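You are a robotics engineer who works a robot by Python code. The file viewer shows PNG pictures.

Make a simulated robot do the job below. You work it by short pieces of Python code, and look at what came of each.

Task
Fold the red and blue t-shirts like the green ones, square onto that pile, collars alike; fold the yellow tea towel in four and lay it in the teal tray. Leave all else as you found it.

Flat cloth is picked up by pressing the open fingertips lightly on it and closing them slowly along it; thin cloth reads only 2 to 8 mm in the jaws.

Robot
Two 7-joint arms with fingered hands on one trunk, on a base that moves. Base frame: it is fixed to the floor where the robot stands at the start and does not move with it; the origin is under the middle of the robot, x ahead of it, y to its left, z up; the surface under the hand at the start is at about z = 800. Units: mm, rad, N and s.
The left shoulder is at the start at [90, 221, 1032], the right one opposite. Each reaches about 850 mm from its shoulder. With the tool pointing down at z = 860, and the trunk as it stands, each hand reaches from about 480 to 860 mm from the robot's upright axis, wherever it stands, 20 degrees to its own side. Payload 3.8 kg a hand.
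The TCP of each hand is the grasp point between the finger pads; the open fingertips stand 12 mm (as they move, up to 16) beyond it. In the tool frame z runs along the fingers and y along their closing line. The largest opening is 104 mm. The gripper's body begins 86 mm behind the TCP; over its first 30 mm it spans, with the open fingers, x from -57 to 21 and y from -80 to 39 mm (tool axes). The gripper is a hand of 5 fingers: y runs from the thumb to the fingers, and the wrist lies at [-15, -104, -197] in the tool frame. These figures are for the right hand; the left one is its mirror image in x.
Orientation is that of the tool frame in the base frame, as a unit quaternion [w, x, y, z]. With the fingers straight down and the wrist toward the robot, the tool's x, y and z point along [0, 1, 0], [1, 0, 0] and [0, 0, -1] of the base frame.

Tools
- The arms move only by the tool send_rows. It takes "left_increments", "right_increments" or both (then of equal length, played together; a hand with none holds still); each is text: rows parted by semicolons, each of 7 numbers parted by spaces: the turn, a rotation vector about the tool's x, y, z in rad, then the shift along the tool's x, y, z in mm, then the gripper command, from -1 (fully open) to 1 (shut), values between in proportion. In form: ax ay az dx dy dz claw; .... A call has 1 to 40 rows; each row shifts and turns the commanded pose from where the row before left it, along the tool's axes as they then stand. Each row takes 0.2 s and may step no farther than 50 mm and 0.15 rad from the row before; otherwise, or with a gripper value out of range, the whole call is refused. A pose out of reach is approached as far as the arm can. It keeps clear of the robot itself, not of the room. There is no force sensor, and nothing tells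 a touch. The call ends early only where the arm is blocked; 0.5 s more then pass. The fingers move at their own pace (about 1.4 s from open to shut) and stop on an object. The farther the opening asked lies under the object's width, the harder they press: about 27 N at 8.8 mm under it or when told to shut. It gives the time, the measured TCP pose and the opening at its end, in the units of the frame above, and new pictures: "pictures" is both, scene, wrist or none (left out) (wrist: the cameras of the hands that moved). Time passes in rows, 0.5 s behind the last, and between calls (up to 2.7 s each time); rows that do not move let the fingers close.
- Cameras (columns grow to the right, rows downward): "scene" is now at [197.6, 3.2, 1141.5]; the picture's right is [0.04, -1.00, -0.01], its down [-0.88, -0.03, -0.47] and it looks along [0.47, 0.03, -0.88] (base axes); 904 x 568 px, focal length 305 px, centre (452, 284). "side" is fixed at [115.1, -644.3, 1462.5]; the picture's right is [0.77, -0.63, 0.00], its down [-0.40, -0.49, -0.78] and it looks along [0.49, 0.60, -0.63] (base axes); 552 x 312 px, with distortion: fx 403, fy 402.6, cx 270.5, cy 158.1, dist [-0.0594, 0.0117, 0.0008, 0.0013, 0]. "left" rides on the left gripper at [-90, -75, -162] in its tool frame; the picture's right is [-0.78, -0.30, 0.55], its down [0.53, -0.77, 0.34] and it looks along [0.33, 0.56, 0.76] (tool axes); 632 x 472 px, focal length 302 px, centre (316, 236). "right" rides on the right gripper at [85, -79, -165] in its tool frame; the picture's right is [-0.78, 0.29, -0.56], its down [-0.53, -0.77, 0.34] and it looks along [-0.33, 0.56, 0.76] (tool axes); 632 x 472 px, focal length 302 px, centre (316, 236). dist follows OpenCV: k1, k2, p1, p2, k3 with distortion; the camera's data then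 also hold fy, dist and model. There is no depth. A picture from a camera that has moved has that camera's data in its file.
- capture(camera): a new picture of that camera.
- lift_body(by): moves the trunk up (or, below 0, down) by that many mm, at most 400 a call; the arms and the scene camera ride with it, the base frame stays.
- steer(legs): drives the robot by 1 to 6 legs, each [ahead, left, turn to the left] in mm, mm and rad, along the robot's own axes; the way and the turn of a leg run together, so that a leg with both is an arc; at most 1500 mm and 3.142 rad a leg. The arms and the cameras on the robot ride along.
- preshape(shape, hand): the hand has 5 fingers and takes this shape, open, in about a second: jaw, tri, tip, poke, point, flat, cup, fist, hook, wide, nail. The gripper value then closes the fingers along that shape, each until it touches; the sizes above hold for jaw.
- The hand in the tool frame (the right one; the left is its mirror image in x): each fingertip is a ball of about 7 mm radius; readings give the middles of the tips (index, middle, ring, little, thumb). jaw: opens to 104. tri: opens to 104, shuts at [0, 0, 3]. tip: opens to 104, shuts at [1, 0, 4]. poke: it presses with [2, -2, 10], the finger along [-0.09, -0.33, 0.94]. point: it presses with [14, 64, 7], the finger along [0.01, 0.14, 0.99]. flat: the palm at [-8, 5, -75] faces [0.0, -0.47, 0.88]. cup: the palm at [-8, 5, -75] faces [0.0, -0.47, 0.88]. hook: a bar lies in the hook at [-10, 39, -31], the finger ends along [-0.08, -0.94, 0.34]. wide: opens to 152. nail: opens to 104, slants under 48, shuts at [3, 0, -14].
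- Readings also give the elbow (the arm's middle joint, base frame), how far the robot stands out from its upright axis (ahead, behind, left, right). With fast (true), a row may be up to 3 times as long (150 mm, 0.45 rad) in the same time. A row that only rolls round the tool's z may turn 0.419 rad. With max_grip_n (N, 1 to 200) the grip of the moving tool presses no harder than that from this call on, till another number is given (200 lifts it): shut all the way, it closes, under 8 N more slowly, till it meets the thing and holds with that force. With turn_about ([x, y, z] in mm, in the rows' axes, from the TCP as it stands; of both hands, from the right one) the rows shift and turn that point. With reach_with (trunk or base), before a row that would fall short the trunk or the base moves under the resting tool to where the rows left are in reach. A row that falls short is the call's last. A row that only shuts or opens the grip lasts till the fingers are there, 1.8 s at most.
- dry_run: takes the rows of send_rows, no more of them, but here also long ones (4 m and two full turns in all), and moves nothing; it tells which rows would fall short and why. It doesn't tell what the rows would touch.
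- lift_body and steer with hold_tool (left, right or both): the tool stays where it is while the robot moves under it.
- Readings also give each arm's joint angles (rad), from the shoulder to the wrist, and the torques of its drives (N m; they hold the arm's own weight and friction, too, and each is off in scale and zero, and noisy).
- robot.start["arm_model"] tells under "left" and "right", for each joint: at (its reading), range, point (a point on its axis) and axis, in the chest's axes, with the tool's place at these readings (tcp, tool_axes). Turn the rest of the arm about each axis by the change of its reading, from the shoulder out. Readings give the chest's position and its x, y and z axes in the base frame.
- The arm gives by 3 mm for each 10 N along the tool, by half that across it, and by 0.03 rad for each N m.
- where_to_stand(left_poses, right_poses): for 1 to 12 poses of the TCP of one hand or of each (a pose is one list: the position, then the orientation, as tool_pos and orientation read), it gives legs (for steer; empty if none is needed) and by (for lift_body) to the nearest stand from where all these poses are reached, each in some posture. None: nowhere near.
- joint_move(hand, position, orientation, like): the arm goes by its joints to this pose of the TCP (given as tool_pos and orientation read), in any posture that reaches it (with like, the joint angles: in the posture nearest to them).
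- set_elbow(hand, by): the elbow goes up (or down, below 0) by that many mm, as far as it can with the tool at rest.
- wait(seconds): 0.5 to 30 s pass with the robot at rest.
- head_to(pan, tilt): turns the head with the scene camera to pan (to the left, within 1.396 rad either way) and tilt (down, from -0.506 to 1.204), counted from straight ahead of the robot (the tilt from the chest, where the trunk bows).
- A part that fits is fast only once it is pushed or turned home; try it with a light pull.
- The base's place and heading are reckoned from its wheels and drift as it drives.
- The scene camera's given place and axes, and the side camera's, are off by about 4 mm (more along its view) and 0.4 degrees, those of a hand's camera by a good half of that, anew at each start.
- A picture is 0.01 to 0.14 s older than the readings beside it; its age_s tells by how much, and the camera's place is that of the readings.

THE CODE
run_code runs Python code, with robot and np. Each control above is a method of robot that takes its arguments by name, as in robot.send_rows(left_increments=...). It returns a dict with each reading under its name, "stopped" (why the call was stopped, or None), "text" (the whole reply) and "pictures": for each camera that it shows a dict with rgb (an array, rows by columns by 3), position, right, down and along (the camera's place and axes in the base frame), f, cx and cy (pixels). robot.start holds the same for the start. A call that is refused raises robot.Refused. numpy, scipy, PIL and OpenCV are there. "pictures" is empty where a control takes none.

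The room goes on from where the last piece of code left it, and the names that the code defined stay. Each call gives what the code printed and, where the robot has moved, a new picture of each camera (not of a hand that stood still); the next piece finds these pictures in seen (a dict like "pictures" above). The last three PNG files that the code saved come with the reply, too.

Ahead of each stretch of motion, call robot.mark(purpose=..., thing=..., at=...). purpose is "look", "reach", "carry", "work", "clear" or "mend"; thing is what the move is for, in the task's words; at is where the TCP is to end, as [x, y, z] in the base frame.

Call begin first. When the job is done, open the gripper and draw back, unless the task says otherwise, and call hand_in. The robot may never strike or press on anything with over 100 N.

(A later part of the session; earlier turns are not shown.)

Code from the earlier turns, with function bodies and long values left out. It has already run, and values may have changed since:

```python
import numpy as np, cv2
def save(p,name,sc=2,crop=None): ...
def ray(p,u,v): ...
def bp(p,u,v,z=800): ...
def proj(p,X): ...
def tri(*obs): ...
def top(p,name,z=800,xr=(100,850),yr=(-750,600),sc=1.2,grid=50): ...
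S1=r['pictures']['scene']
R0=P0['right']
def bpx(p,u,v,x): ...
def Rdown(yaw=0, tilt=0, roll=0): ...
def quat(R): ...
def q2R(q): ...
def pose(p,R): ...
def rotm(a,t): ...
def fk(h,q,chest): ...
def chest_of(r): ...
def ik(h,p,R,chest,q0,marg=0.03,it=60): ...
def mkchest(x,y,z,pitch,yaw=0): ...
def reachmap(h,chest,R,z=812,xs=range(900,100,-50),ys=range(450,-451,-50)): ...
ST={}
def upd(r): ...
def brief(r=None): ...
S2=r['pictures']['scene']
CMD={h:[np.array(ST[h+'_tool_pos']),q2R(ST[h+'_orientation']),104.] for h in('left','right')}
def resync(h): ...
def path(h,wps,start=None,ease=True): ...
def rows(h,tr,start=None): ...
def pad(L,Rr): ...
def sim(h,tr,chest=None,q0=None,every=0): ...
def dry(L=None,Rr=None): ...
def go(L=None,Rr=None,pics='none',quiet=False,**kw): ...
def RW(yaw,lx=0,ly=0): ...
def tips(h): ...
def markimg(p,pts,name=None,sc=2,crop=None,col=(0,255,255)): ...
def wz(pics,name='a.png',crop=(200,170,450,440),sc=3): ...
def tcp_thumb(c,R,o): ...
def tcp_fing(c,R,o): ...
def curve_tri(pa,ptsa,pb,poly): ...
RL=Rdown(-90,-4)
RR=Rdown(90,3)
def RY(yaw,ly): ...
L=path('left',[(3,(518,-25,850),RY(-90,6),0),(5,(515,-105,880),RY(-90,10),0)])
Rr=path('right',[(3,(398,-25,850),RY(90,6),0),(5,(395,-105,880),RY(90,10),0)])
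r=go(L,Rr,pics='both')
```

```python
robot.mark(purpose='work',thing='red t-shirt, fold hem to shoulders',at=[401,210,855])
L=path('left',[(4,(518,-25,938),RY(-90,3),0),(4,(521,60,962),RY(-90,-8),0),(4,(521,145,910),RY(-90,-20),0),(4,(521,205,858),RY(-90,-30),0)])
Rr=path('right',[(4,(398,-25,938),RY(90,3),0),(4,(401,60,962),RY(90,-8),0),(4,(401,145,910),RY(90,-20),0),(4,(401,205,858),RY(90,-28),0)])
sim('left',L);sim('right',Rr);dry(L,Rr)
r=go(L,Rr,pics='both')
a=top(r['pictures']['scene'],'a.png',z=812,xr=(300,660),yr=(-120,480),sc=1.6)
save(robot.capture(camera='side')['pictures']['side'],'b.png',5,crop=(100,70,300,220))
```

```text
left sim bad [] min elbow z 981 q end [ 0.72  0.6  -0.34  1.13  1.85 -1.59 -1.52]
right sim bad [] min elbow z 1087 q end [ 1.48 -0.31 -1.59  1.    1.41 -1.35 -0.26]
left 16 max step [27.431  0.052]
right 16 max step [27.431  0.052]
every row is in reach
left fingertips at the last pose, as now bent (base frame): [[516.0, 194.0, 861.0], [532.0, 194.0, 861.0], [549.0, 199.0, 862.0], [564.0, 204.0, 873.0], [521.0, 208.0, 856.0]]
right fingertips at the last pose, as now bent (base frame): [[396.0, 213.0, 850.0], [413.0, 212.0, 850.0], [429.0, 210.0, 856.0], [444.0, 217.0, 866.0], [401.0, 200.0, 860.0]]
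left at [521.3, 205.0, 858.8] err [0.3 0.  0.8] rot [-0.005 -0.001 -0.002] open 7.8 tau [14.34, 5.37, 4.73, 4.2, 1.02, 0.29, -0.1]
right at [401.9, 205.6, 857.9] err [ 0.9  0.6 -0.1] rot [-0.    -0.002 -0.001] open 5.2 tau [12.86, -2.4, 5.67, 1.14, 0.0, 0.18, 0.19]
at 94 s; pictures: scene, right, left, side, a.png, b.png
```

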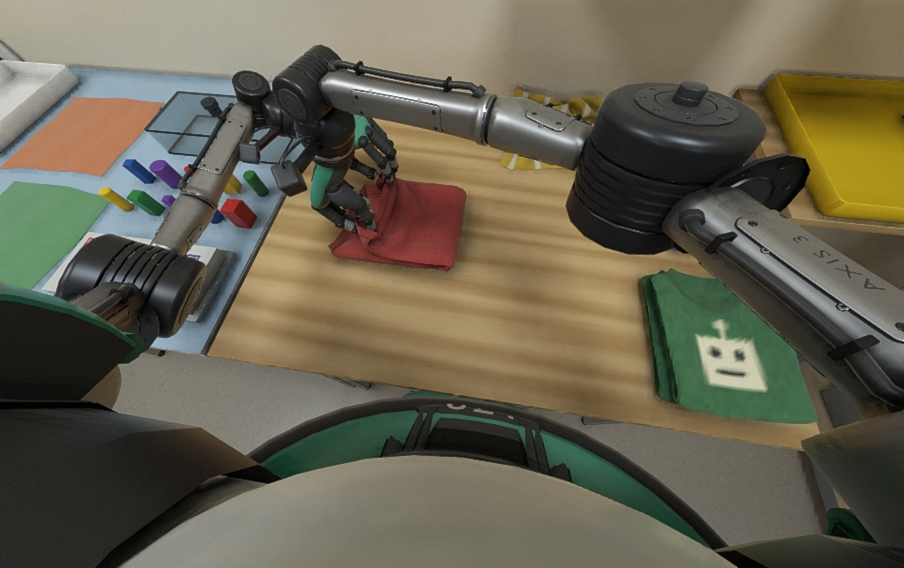

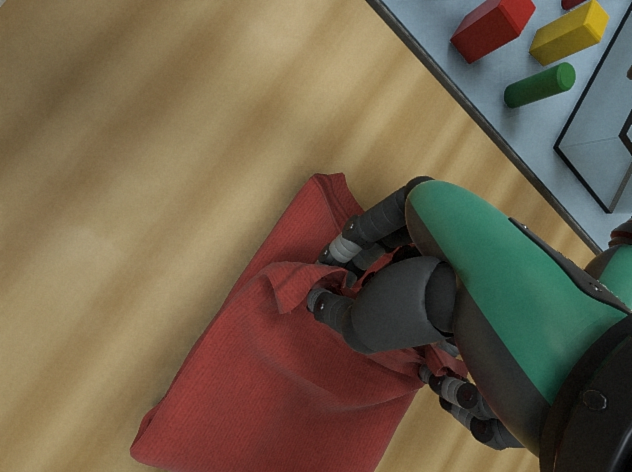

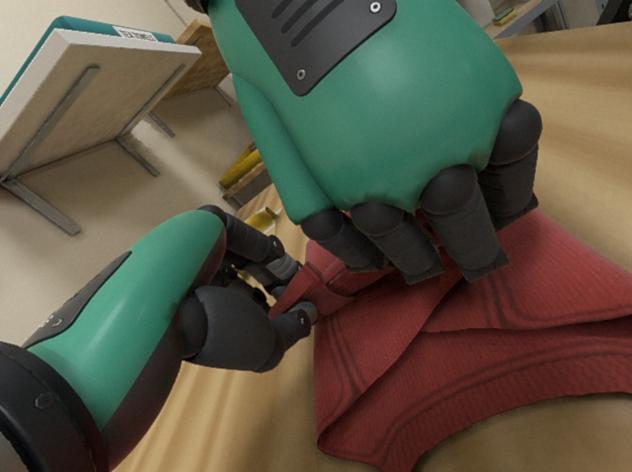

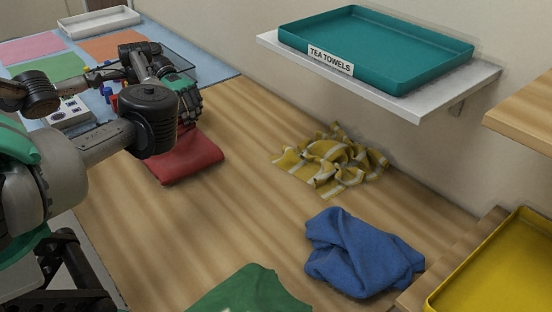

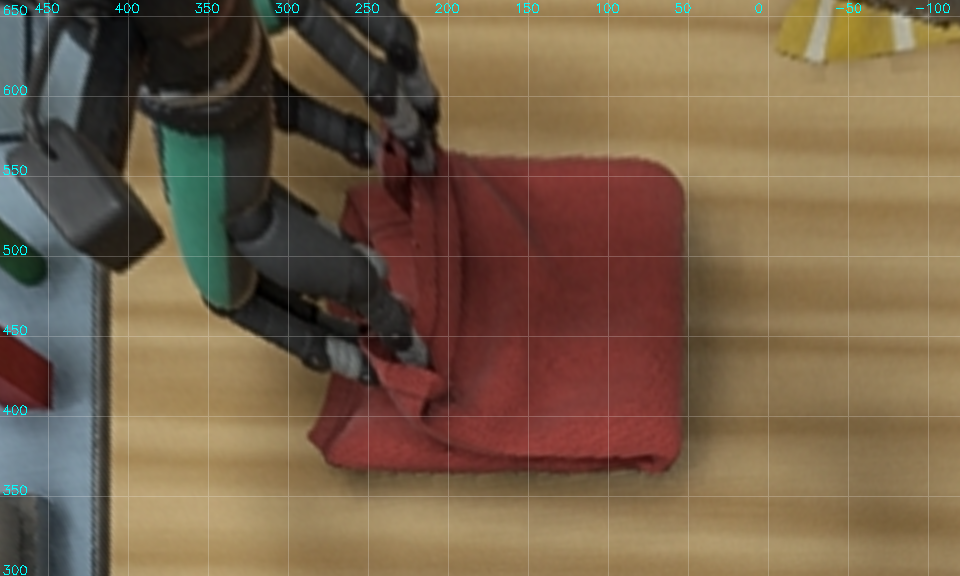

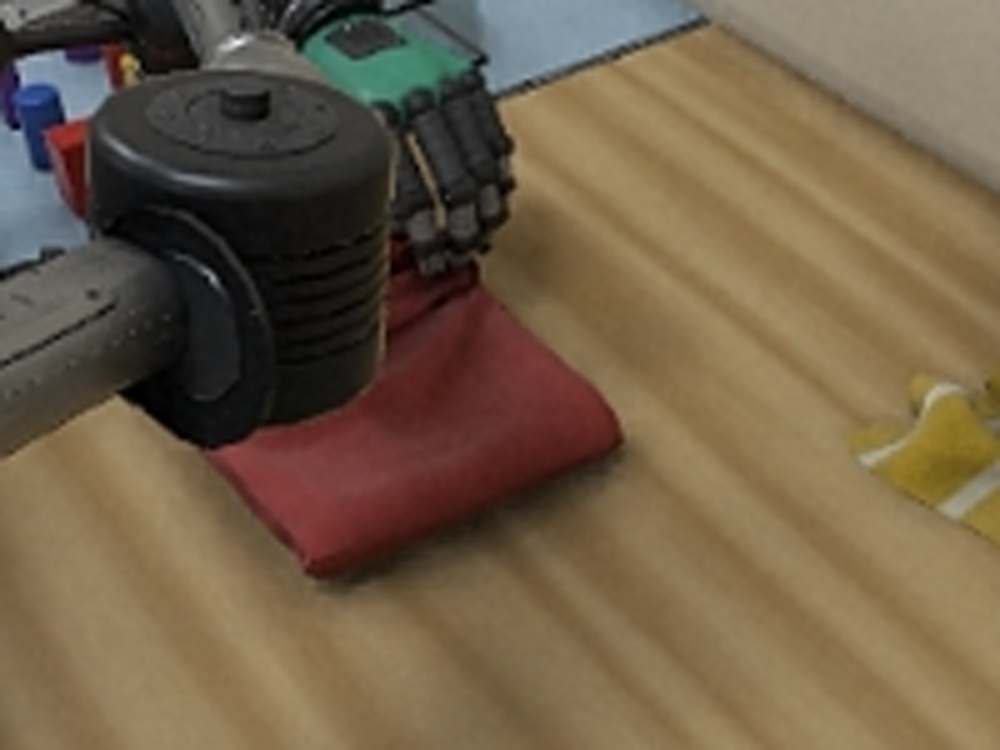

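```python
RL=RY(-90,-30); RR=RY(90,-28)
L=path('left',[(3,(520,229,843),RL,0)]); Rr=path('right',[(3,(400,229,843),RR,0)])
r=go(L,Rr,quiet=True)
robot.mark(purpose='clear',thing='red t-shirt',at=[400,265,900])
# open: the lower fingertips slide out toward +y, the upper ones follow and tip the edge over
thL=CMD['left'][0]+RL@np.array([0,-7.5,2.7]); fR=CMD['right'][0]+RR@np.array([0,7,4])
L=path('left',[(4,tcp_thumb(thL+[0,26,0],RY(-90,-24),30),RY(-90,-24),30),(4,tcp_thumb(thL+[0,72,4],RY(-90,-8),30),RY(-90,-8),30),(4,(520,300,895),RY(-85,0),45)])
Rr=path('right',[(4,tcp_fing(fR+[0,26,0],RY(90,-22),30),RY(90,-22),30),(4,tcp_fing(fR+[0,72,4],RY(90,-6),30),RY(90,-6),30),(4,(400,270,895),RY(85,0),45)])
sim('left',L);sim('right',Rr);dry(L,Rr)
```

```text
left sim bad [] min elbow z 983 q end [ 0.84  0.8  -0.42  1.35  1.54 -1.65 -1.25]
right sim bad [(0, np.float64(0.016)), (1, np.float64(0.007))] min elbow z 1077 q end [ 1.39 -0.13 -1.47  1.27  1.31 -0.98 -0.12]
left 12 max step [17.932  0.07 ]
right 12 max step [19.645  0.07 ]
every row is in reach
left fingertips at the last pose, as now bent (base frame): [[516.0, 288.0, 892.0], [532.0, 290.0, 892.0], [548.0, 296.0, 896.0], [563.0, 296.0, 908.0], [519.0, 304.0, 895.0]]
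right fingertips at the last pose, as now bent (base frame): [[396.0, 277.0, 894.0], [412.0, 275.0, 895.0], [428.0, 269.0, 898.0], [443.0, 269.0, 910.0], [399.0, 260.0, 896.0]]
at 95 s; pictures: scene, right, left, side
```

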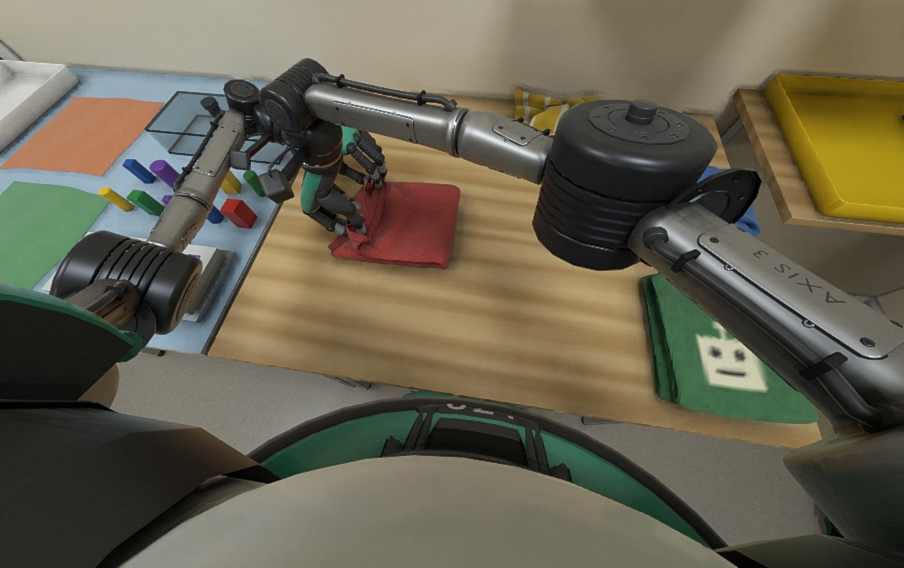

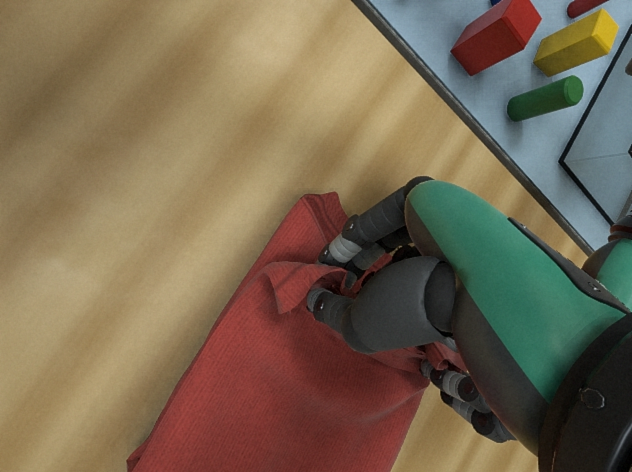

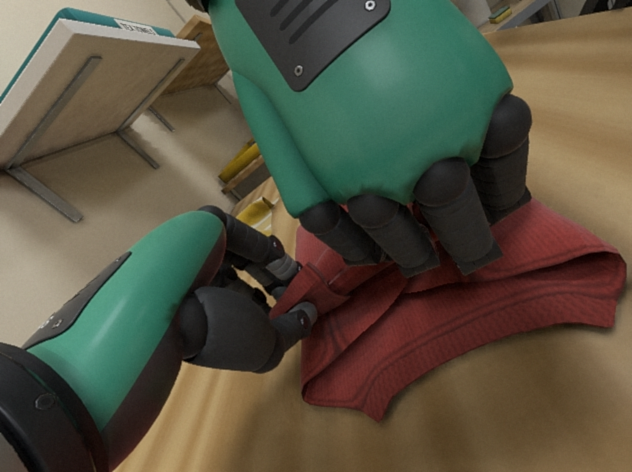

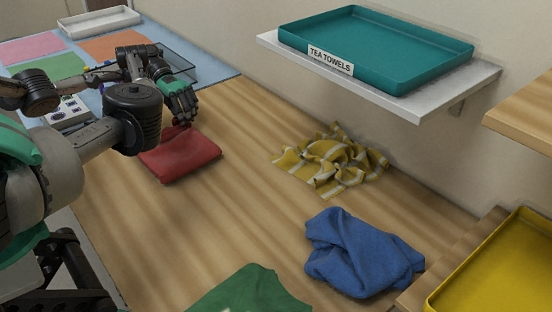

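```python
Rr=Rr[:8]+path('right',[(3,(400,262,890),RY(85,0),45),(10,(395,-40,940),RY(55,0),45)],start=Rr[7])
L=L[:8]+path('left',[(3,(520,300,890),RY(-85,0),45),(10,(490,250,920),RY(-72,0),100)],start=L[7])
r=go(L,Rr,pics='both')
a=top(r['pictures']['scene'],'a.png',z=815,xr=(300,660),yr=(-120,480),sc=1.6)
save(robot.capture(camera='side')['pictures']['side'],'b.png',5,crop=(100,70,300,220))
```

```text
left at [490.7, 249.7, 920.9] err [ 0.7 -0.3  0.9] rot [ 0.     0.    -0.001] open 97.7 tau [11.27, 7.43, 7.14, 1.8, 0.72, 0.61, -0.04]
right at [395.1, -44.6, 941.8] err [ 0.1 -4.6  1.8] rot [ 0.001 -0.009 -0.003] open 41.8 tau [10.36, 0.69, 6.41, 0.58, -0.25, 0.45, 0.19]
at 100 s; pictures: scene, right, left, side, a.png, b.png
```

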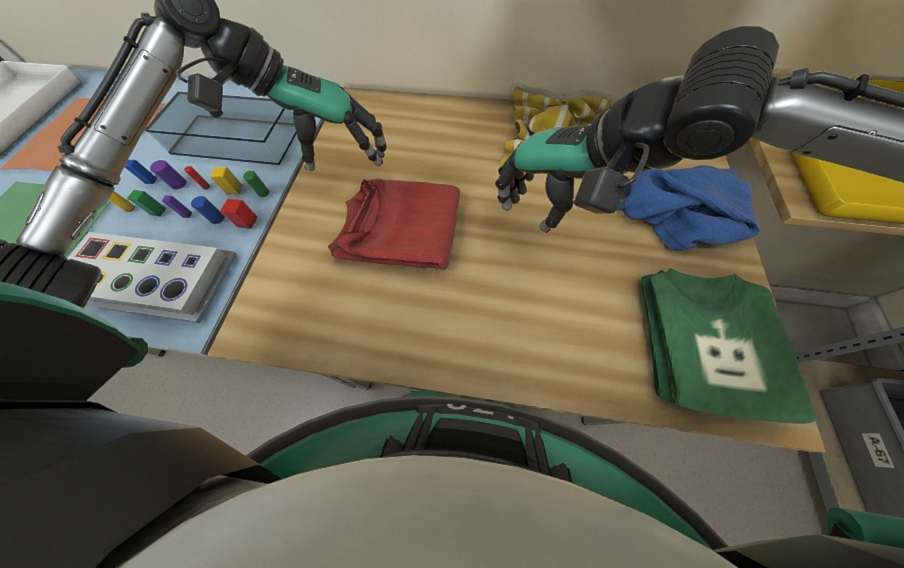

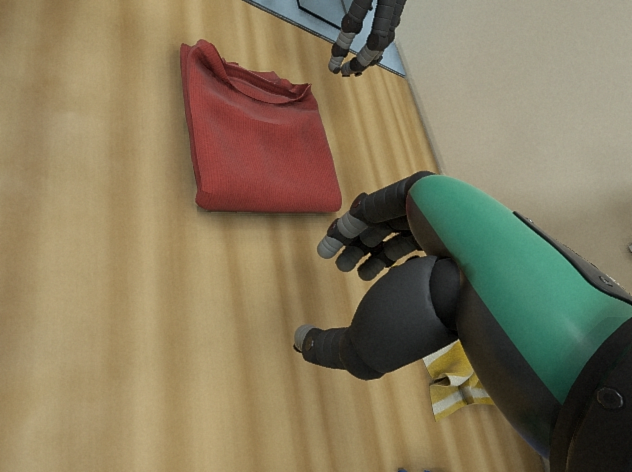

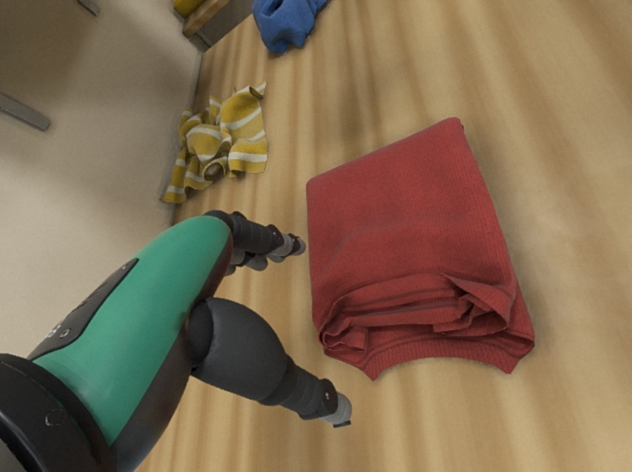

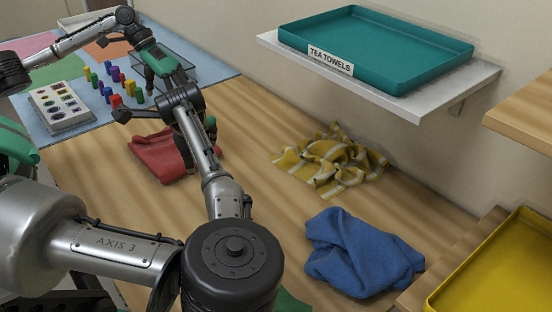

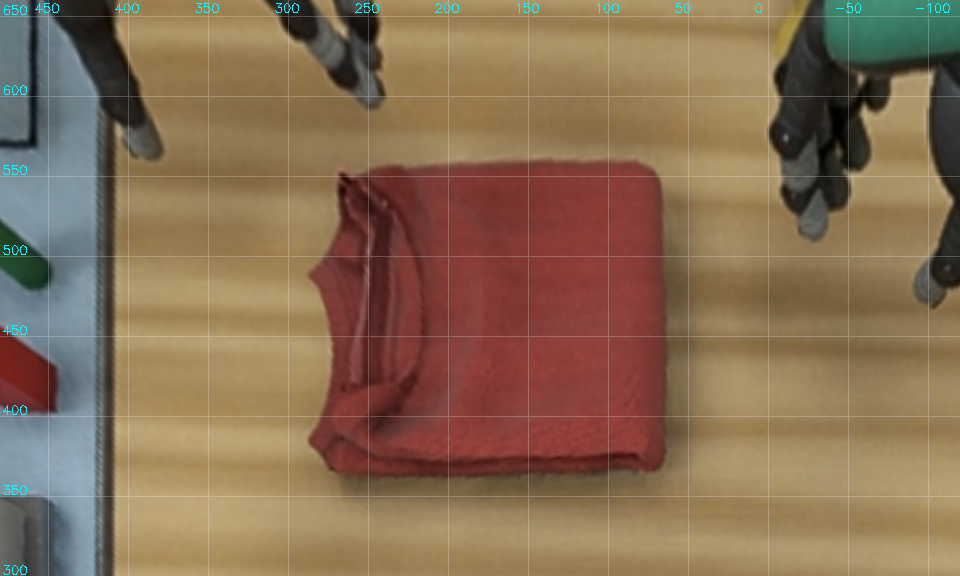

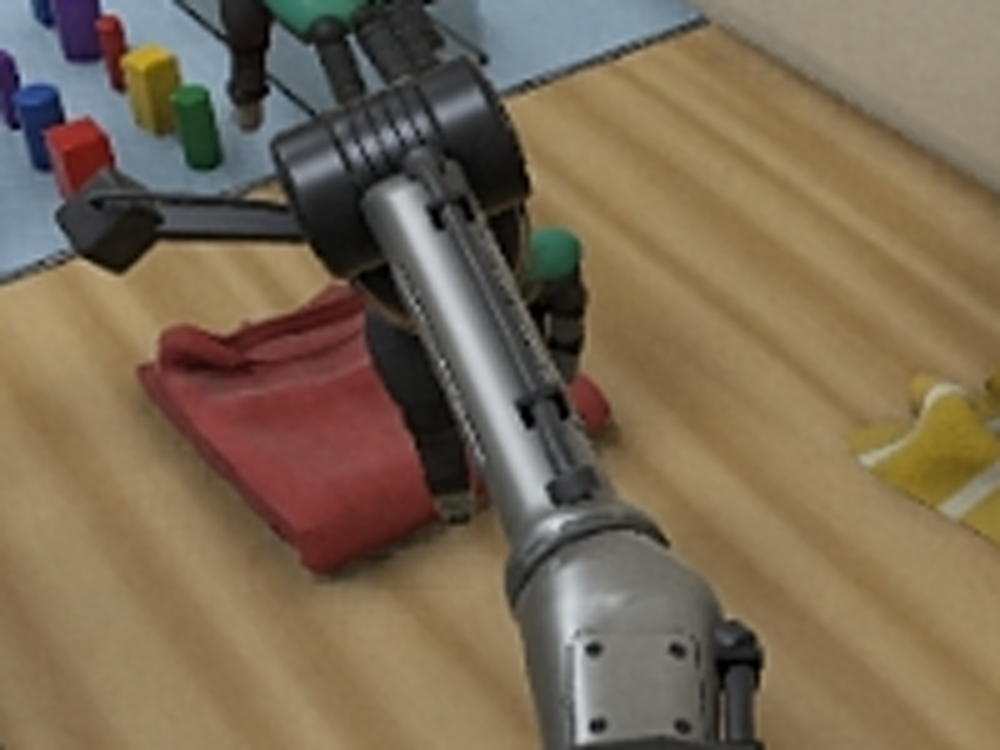

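```python
save(seen['left'],'a.png',5,crop=(300,240,550,400))
save(seen['right'],'b.png',8,crop=(170,25,330,140))
print(tri((seen['left'],444,274),(seen['right'],222,76)))
print(tri((seen['left'],508,318),(seen['right'],201,41)))
```

```text
(array([408. , 219.9, 830.5]), [array([16.2,  0.6]), array([10.5,  3. ])])
(array([380.9, 258.1, 832.7]), [array([8.3, 0.9]), array([4.3, 2.1])])
at 100 s; pictures: a.png, b.png
```

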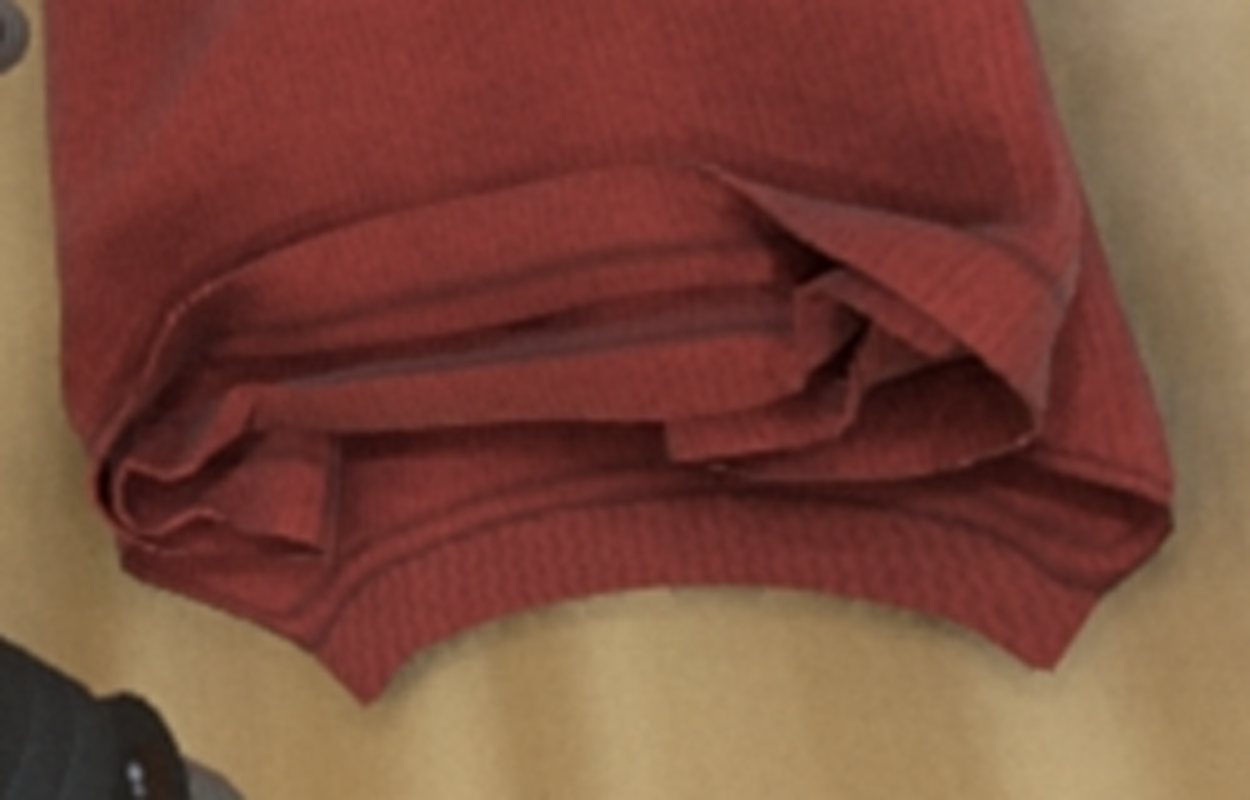

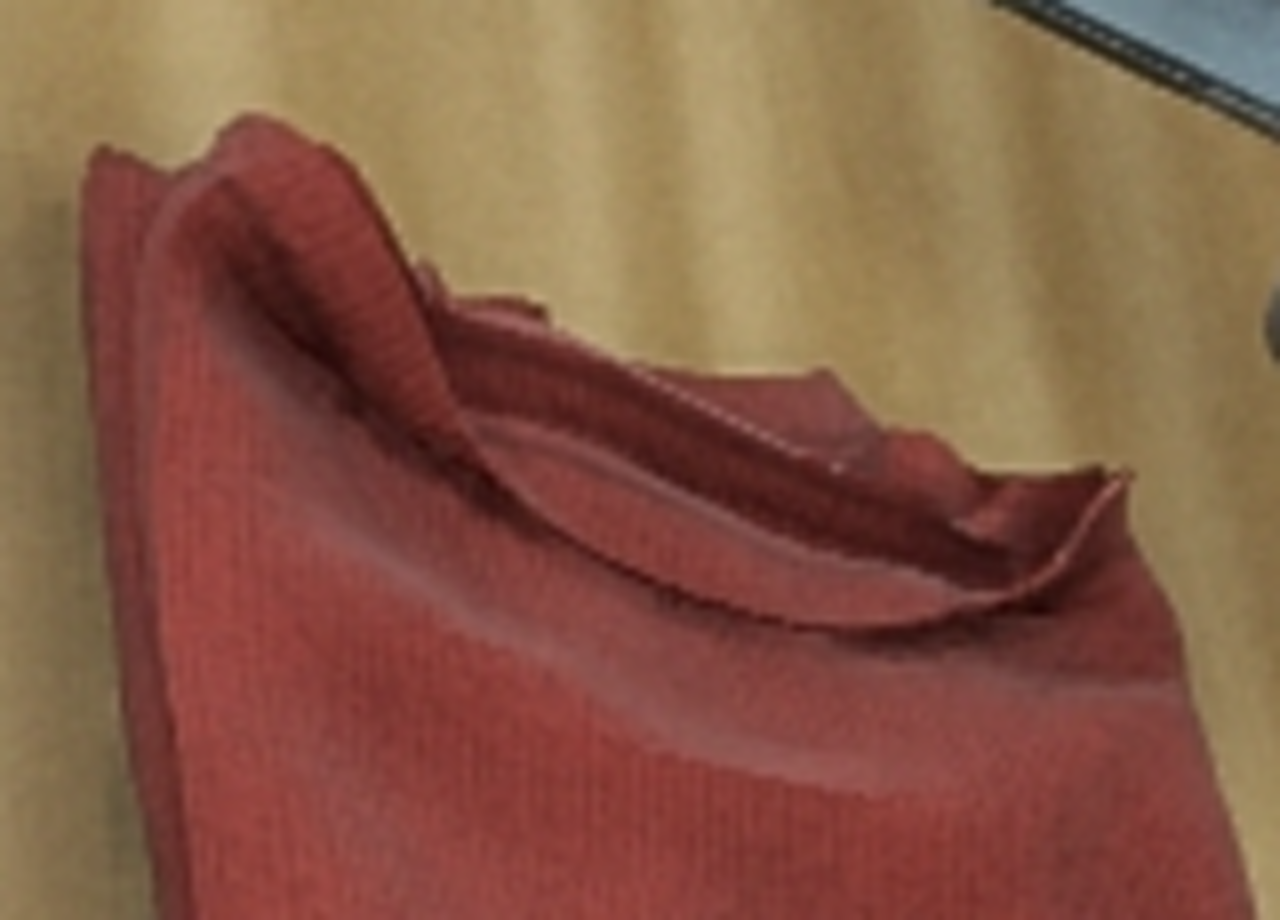

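```python
print(tri((seen['left'],300+150/5,240+350/5),(seen['right'],170+1060/8,25+560/8)))
R1=Rdown(-90,-20)
robot.mark(purpose='work',thing='red t-shirt, smooth the hem flat',at=[385,290,848])
L=path('left',[(6,tcp_fing((526,196,856),R1,55),R1,55),(2,tcp_fing((526,202,834),R1,55),R1,55),(4,tcp_fing((518,246,832),R1,55),R1,55),(9,tcp_fing((392,258,830),R1,55),R1,55),(2,tcp_fing((380,280,838),R1,55),R1,55),(4,tcp_fing((400,270,890),Rdown(-82,-10),80),Rdown(-82,-10),80)])
sim('left',L);dry(L)
r=go(L,None,pics='both')
a=top(r['pictures']['scene'],'a.png',z=815,xr=(300,660),yr=(-120,480),sc=1.6)
save(robot.capture(camera='right')['pictures']['right'],'b.png',5,crop=(150,10,370,230))
```

```text
(array([517.1, 231.8, 832.1]), [array([9.4, 1.3]), array([6.5, 0. ])])
left sim bad [] min elbow z 1022 q end [ 0.42  1.35 -0.35  1.96  1.76 -1.35 -1.01]
left 27 max step [18.226  0.078]
every row is in reach
left fingertips at the last pose, as now bent (base frame): [[395.0, 264.0, 889.0], [413.0, 261.0, 889.0], [430.0, 263.0, 892.0], [445.0, 263.0, 912.0], [387.0, 372.0, 911.0]]
left at [394.4, 315.0, 903.2] err [ 0.7 -0.1  1.1] rot [-0.     0.004 -0.003] open 82.5 tau [8.69, 10.28, 8.1, 0.61, 0.44, 0.44, 0.07]
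at 106 s; pictures: scene, left, side, a.png, b.png
```

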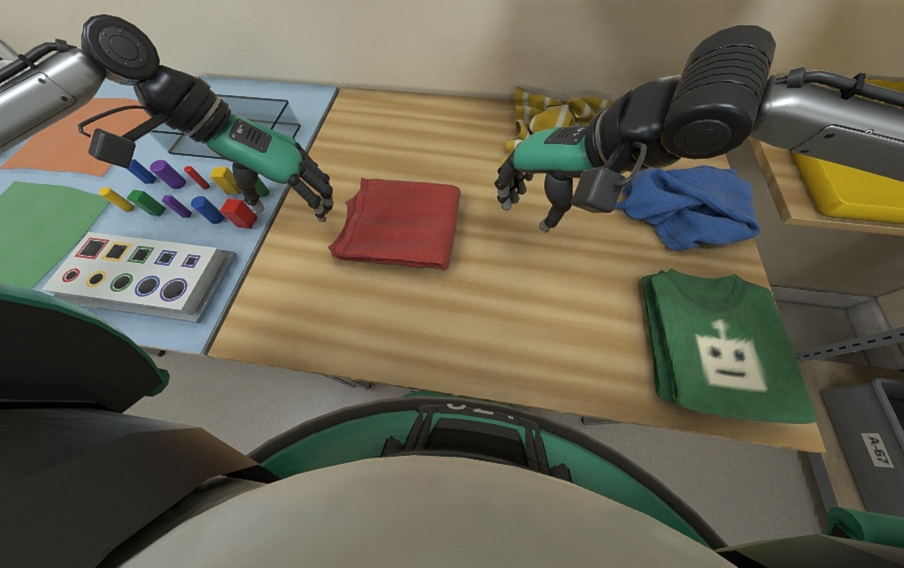

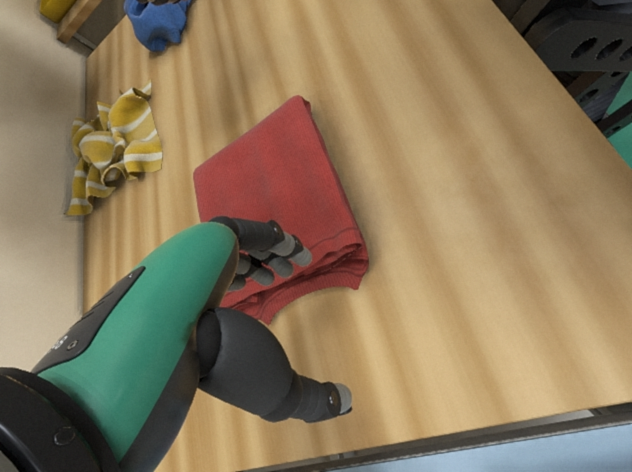

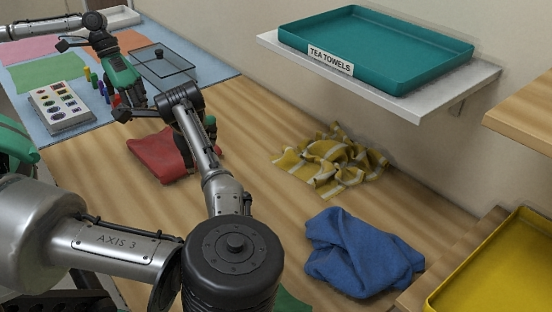

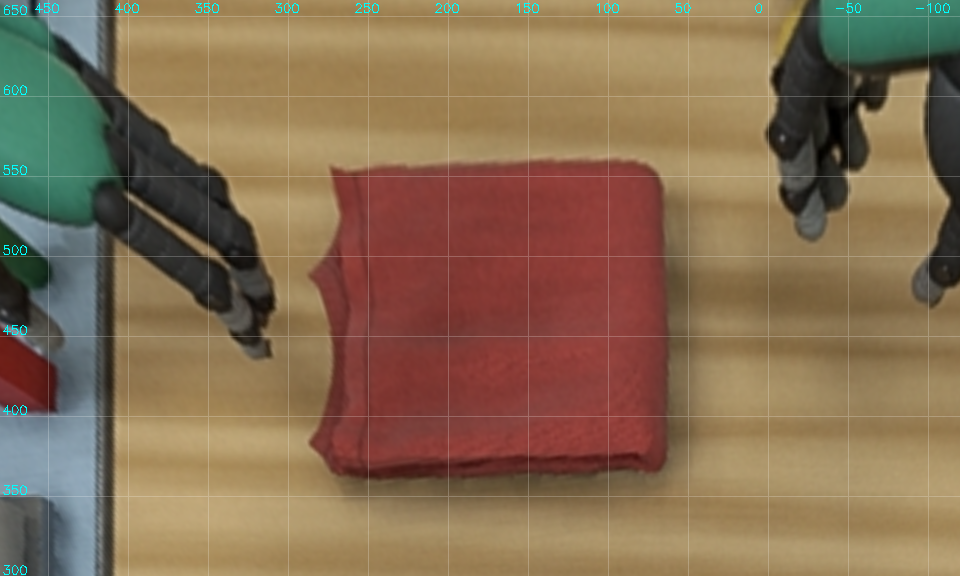

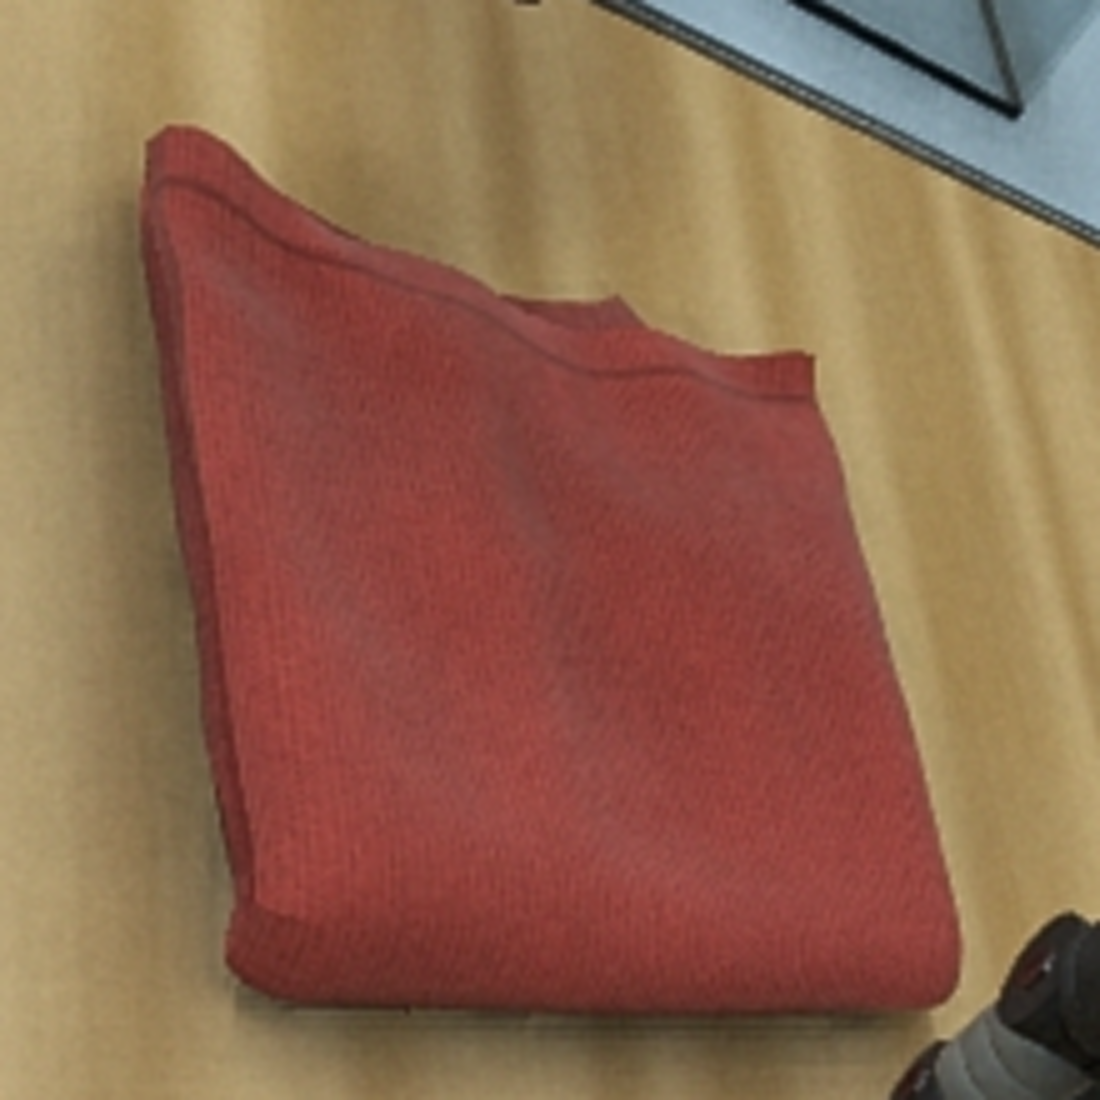

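```python
# vertical upright: intersect horizontal bearings from two views
def bearing(p,u,v): d=ray(p,u,v); return np.array(p['position'][:2]),d[:2]/np.linalg.norm(d[:2])
print('upright', curve_tri(S1,[(560,200)],S2,[(748,388),(904,345)]))
for z in (0,200,400,600): print(z,bp(S2,748,388,z).round(),bp(S2,772,384,z).round(),bp(S2,815,530,z).round(),bp(S1,545,226,z).round(),bp(S1,578,175,z).round())
print(bearing(S1,560,200),bearing(S1,660,30),bearing(S2,760,385),bearing(S2,900,346),bearing(R0,345,440))
print('balls',tri((S1,646,181),(S1,646,181.01)) if 0 else '')
def chest_at(bx,by,dz=0,yaw=0):
    zs=[1043.1,1172.7,1253.4,1380]; xs=[52+1.4,4.2+1.4,-16+1.4,-25]; ps=[0.2864,0.1185,0.0475,0.0]
    z=1172.7+dz; x=np.interp(z,zs,xs)
    return mkchest(bx+x*np.cos(yaw),by+x*np.sin(yaw),z,np.interp(z,zs,ps),yaw)
def best(h,p,R,ch,n=12):
    rs=np.random.RandomState(0); out=[]
    for k in range(n):
        q0=np.array([0.6,0.8,-0.8,1.8,0.8,-1.2,0.3])+rs.randn(7)*0.5*(k>0)
        q,e,pts=ik(h,p,R,ch,q0)
        if e<2e-3: return q,pts
    return None,None
for bx in(-150,-250,-330,-400):
  for by in (-100,-200):
    ch=chest_at(bx,by); o=[]
    for name,x,yc,z,lx in[('pick',152,-110,812,50),('hang',190,-110,1090,0),('hang2',200,-345,1090,0),('lay',375,-345,875,-40)]:
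        t=''
        for h,sg in(('left',1),('right',-1)):
            q,pts=best(h,(x,yc+sg*58,z),RW(0,lx,-25*sg),ch); t+='Y' if q is not None else '-'
        o.append(name+':'+t)
    print(bx,by,o)
```

```text
upright [(array([ 351.9, -605.4,  790. ]), np.float64(17.3))]
0 [  540. -1199.     0.] [  573. -1307.     0.] [   65. -1273.     0.] [  634. -1514.     0.] [  829. -2175.     0.]
200 [  474. -1022.   200.] [  502. -1114.   200.] [   68. -1085.   200.] [  555. -1260.   200.] [  716. -1807.   200.]
400 [ 408. -846.  400.] [ 431. -922.  400.] [  72. -898.  400.] [  476. -1007.   400.] [  603. -1439.   400.]
600 [ 342. -669.  600.] [ 361. -729.  600.] [  75. -710.  600.] [ 397. -754.  600.] [  490. -1071.   600.]
(array([179.1, -57.1]), array([ 0.30052674, -0.95377339])) (array([179.1, -57.1]), array([ 0.30727604, -0.95162043])) (array([89. , 10.4]), array([ 0.34947994, -0.93694385])) (array([89. , 10.4]), array([ 0.35779154, -0.93380149])) (array([ 382.7, -267.1]), array([ 0.10300835, -0.99468049]))
balls 
-150 -100 ['pick:YY', 'hang:--', 'hang2:YY', 'lay:YY']
-150 -200 ['pick:YY', 'hang:-Y', 'hang2:Y-', 'lay:YY']
-250 -100 ['pick:YY', 'hang:YY', 'hang2:YY', 'lay:--']
-250 -200 ['pick:YY', 'hang:YY', 'hang2:YY', 'lay:-Y']
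-330 -100 ['pick:YY', 'hang:YY', 'hang2:YY', 'lay:--']
-330 -200 ['pick:YY', 'hang:YY', 'hang2:YY', 'lay:--']
-400 -100 ['pick:YY', 'hang:YY', 'hang2:YY', 'lay:--']
-400 -200 ['pick:YY', 'hang:YY', 'hang2:YY', 'lay:--']
at 106 s; pictures: none, as the robot has not moved
```

```python
R1=Rdown(12,0); R2=Rdown(102,0)
p1=np.array([458,152,829.])
Rr=path('right',[(9,(450,125,885),Rdown(18),96),(3,p1+[0,0,16],R1,96),(3,p1,R1,96)])
L=path('left',[(8,(400,400,985),Rdown(-75,0),70)])
R3=path('right',[(22,(240,-100,829),R2,96)],start=Rr[-1])
sim('right',Rr+R3,every=6);sim('left',L);dry(L,Rr+R3)
```

```text
0 [403. -15. 938.] [ 1.46  0.85 -1.45  2.23  1.1  -1.05  0.56] elb [ 254. -421. 1124.] wr [ 349. -106. 1136.]
6 [442.  99. 903.] [ 1.42  0.33 -1.53  1.89  0.73 -1.32  1.16] elb [ 320. -288. 1095.] wr [ 355.   39. 1100.]
12 [458. 152. 838.] [ 1.33  0.06 -1.61  1.58  0.57 -1.38  1.4 ] elb [ 318. -210. 1064.] wr [ 359.  116. 1035.]
18 [429. 118. 829.] [ 1.33  0.25 -1.65  1.8   0.57 -1.26  1.29] elb [ 315. -264. 1065.] wr [ 339.   62. 1026.]
24 [361.  40. 829.] [ 1.4   0.64 -1.76  2.16  0.69 -0.93  0.87] elb [ 283. -373. 1092.] wr [ 309.  -51. 1026.]
30 [290. -43. 829.] [ 1.6   0.99 -2.01  2.36  1.13 -0.61  0.04] elb [ 225. -450. 1140.] wr [ 289. -148. 1026.]
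36 [ 240. -100.  829.] [ 1.7   1.2  -2.14  2.43  1.58 -0.67 -0.75] elb [ 173. -484. 1154.] wr [ 276. -199. 1026.]
right sim bad [] min elbow z 1060 q end [ 1.7   1.2  -2.14  2.43  1.58 -0.67 -0.75]
left sim bad [] min elbow z 1117 q end [ 0.38  1.75 -0.36  1.74  2.36 -1.26 -1.34]
left 37 max step [18.33   0.033]
right 37 max step [25.994  0.089]
every row is in reach
left fingertips at the last pose, as now bent (base frame): [[407.0, 353.0, 982.0], [424.0, 357.0, 982.0], [440.0, 361.0, 985.0], [455.0, 365.0, 1001.0], [388.0, 447.0, 982.0]]
right fingertips at the last pose, as now bent (base frame): [[229.0, -76.0, 827.0], [246.0, -72.0, 827.0], [261.0, -68.0, 831.0], [276.0, -63.0, 843.0], [248.0, -132.0, 828.0]]
at 106 s; pictures: scene, side
```

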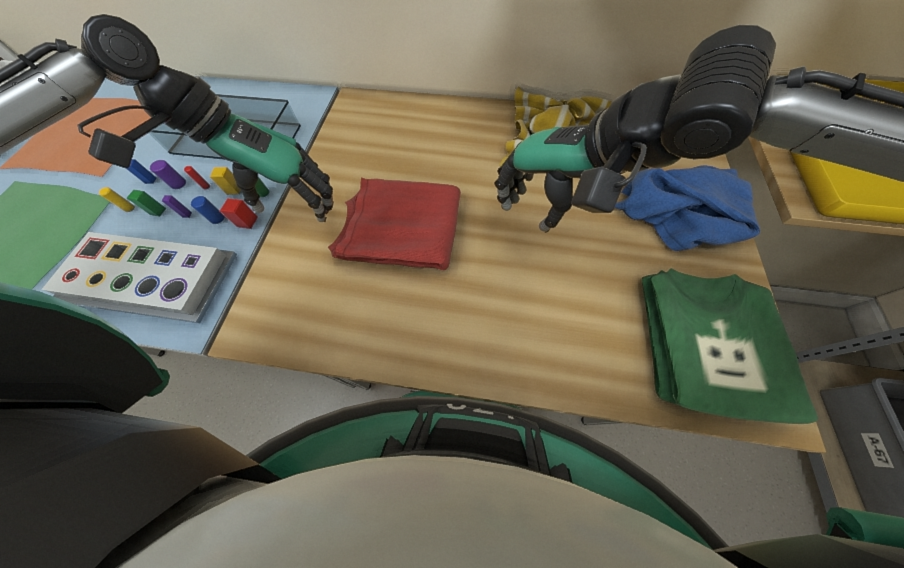

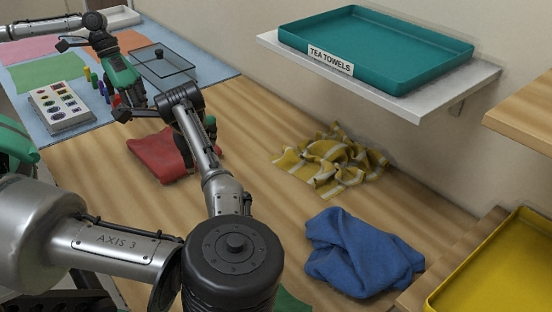

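```python
robot.mark(purpose='reach',thing='folded red t-shirt',at=[458,152,826])
Rr=path('right',[(9,(450,125,885),Rdown(18),96),(3,p1+[0,0,16],R1,96),(3,(458,152,824),R1,96)])
L=path('left',[(8,(350,370,950),Rdown(-75,0),70)])
r=go(L,Rr,pics='both'); print(tips('right').round(1))
```

```text
left at [351.6, 369.9, 950.7] err [ 1.6 -0.1  0.7] rot [-0.004 -0.003  0.001] open 70.7 tau [5.32, 10.79, 7.09, -2.73, 0.62, 0.3, 0.0]
right at [459.5, 148.4, 826.5] err [ 1.5 -3.6  2.5] rot [ 0.002 -0.007 -0.001] open 96.2 tau [12.16, -2.8, 6.05, 1.6, -0.54, 0.04, 0.19]
[[512.2 165.4 823. ]
 [515.8 148.3 822.9]
 [520.3 132.3 826.2]
 [517.9 116.3 842.9]
 [404.9 137.2 823.2]]
at 109 s; pictures: scene, right, left, side
```

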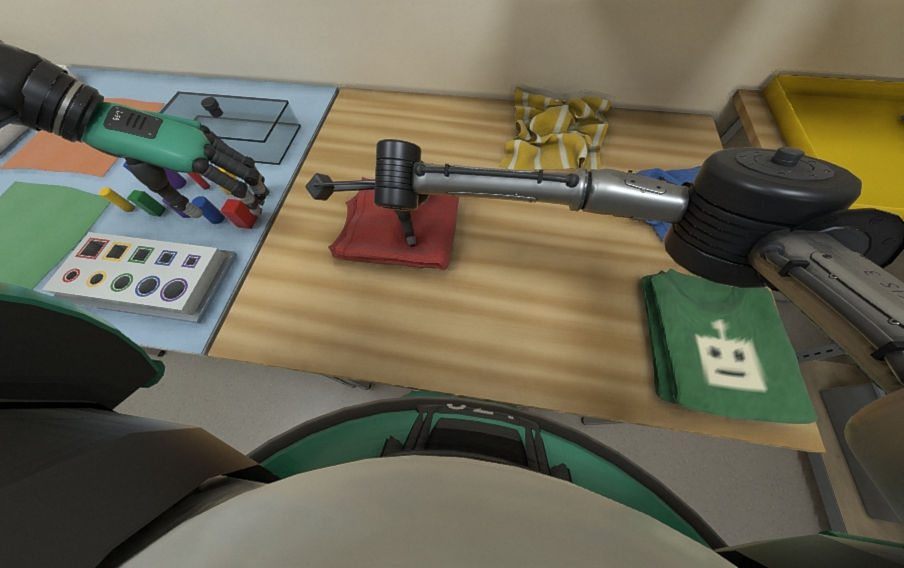

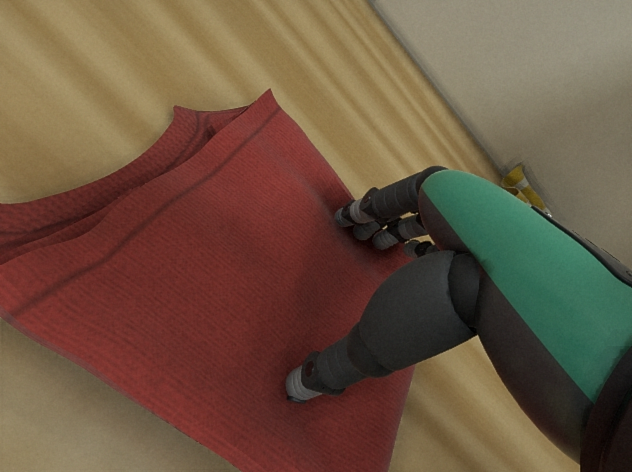

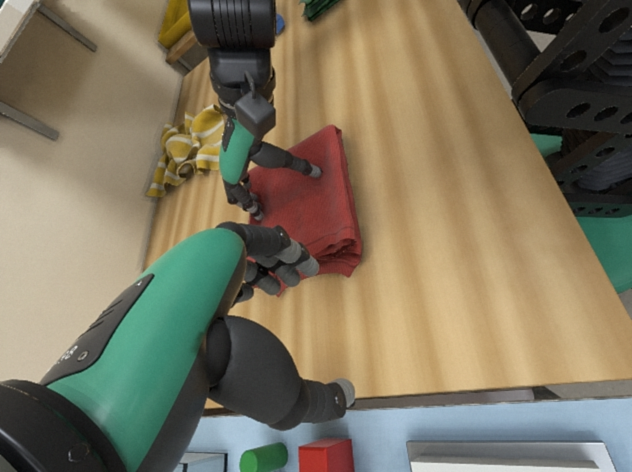

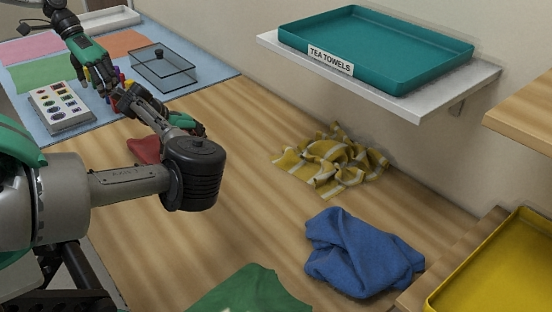

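```python
CMD['right'][0]=CMD['right'][0]+[0,-4.6,1.8]
robot.mark(purpose='carry',thing='folded red t-shirt',at=[240,-100,823])
Rr=path('right',[(1,(458,147.5,823),R1,96)])
Rr+=path('right',[(8,(400,85,823),Rdown(42),96)],start=Rr[-1])
r=go(None,Rr,pics='both')
a=top(r['pictures']['scene'],'a.png',z=815,xr=(150,600),yr=(-220,380),sc=1.6)
save(robot.capture(camera='left')['pictures']['left'],'b.png',2)
```

```text
right at [401.4, 86.3, 823.8] err [1.4 1.3 0.8] rot [ 0.005 -0.009 -0.003] open 91.0 tau [10.92, -0.95, 6.16, 1.51, -0.17, 0.01, 0.15]
at 112 s; pictures: scene, right, side, a.png, b.png
```

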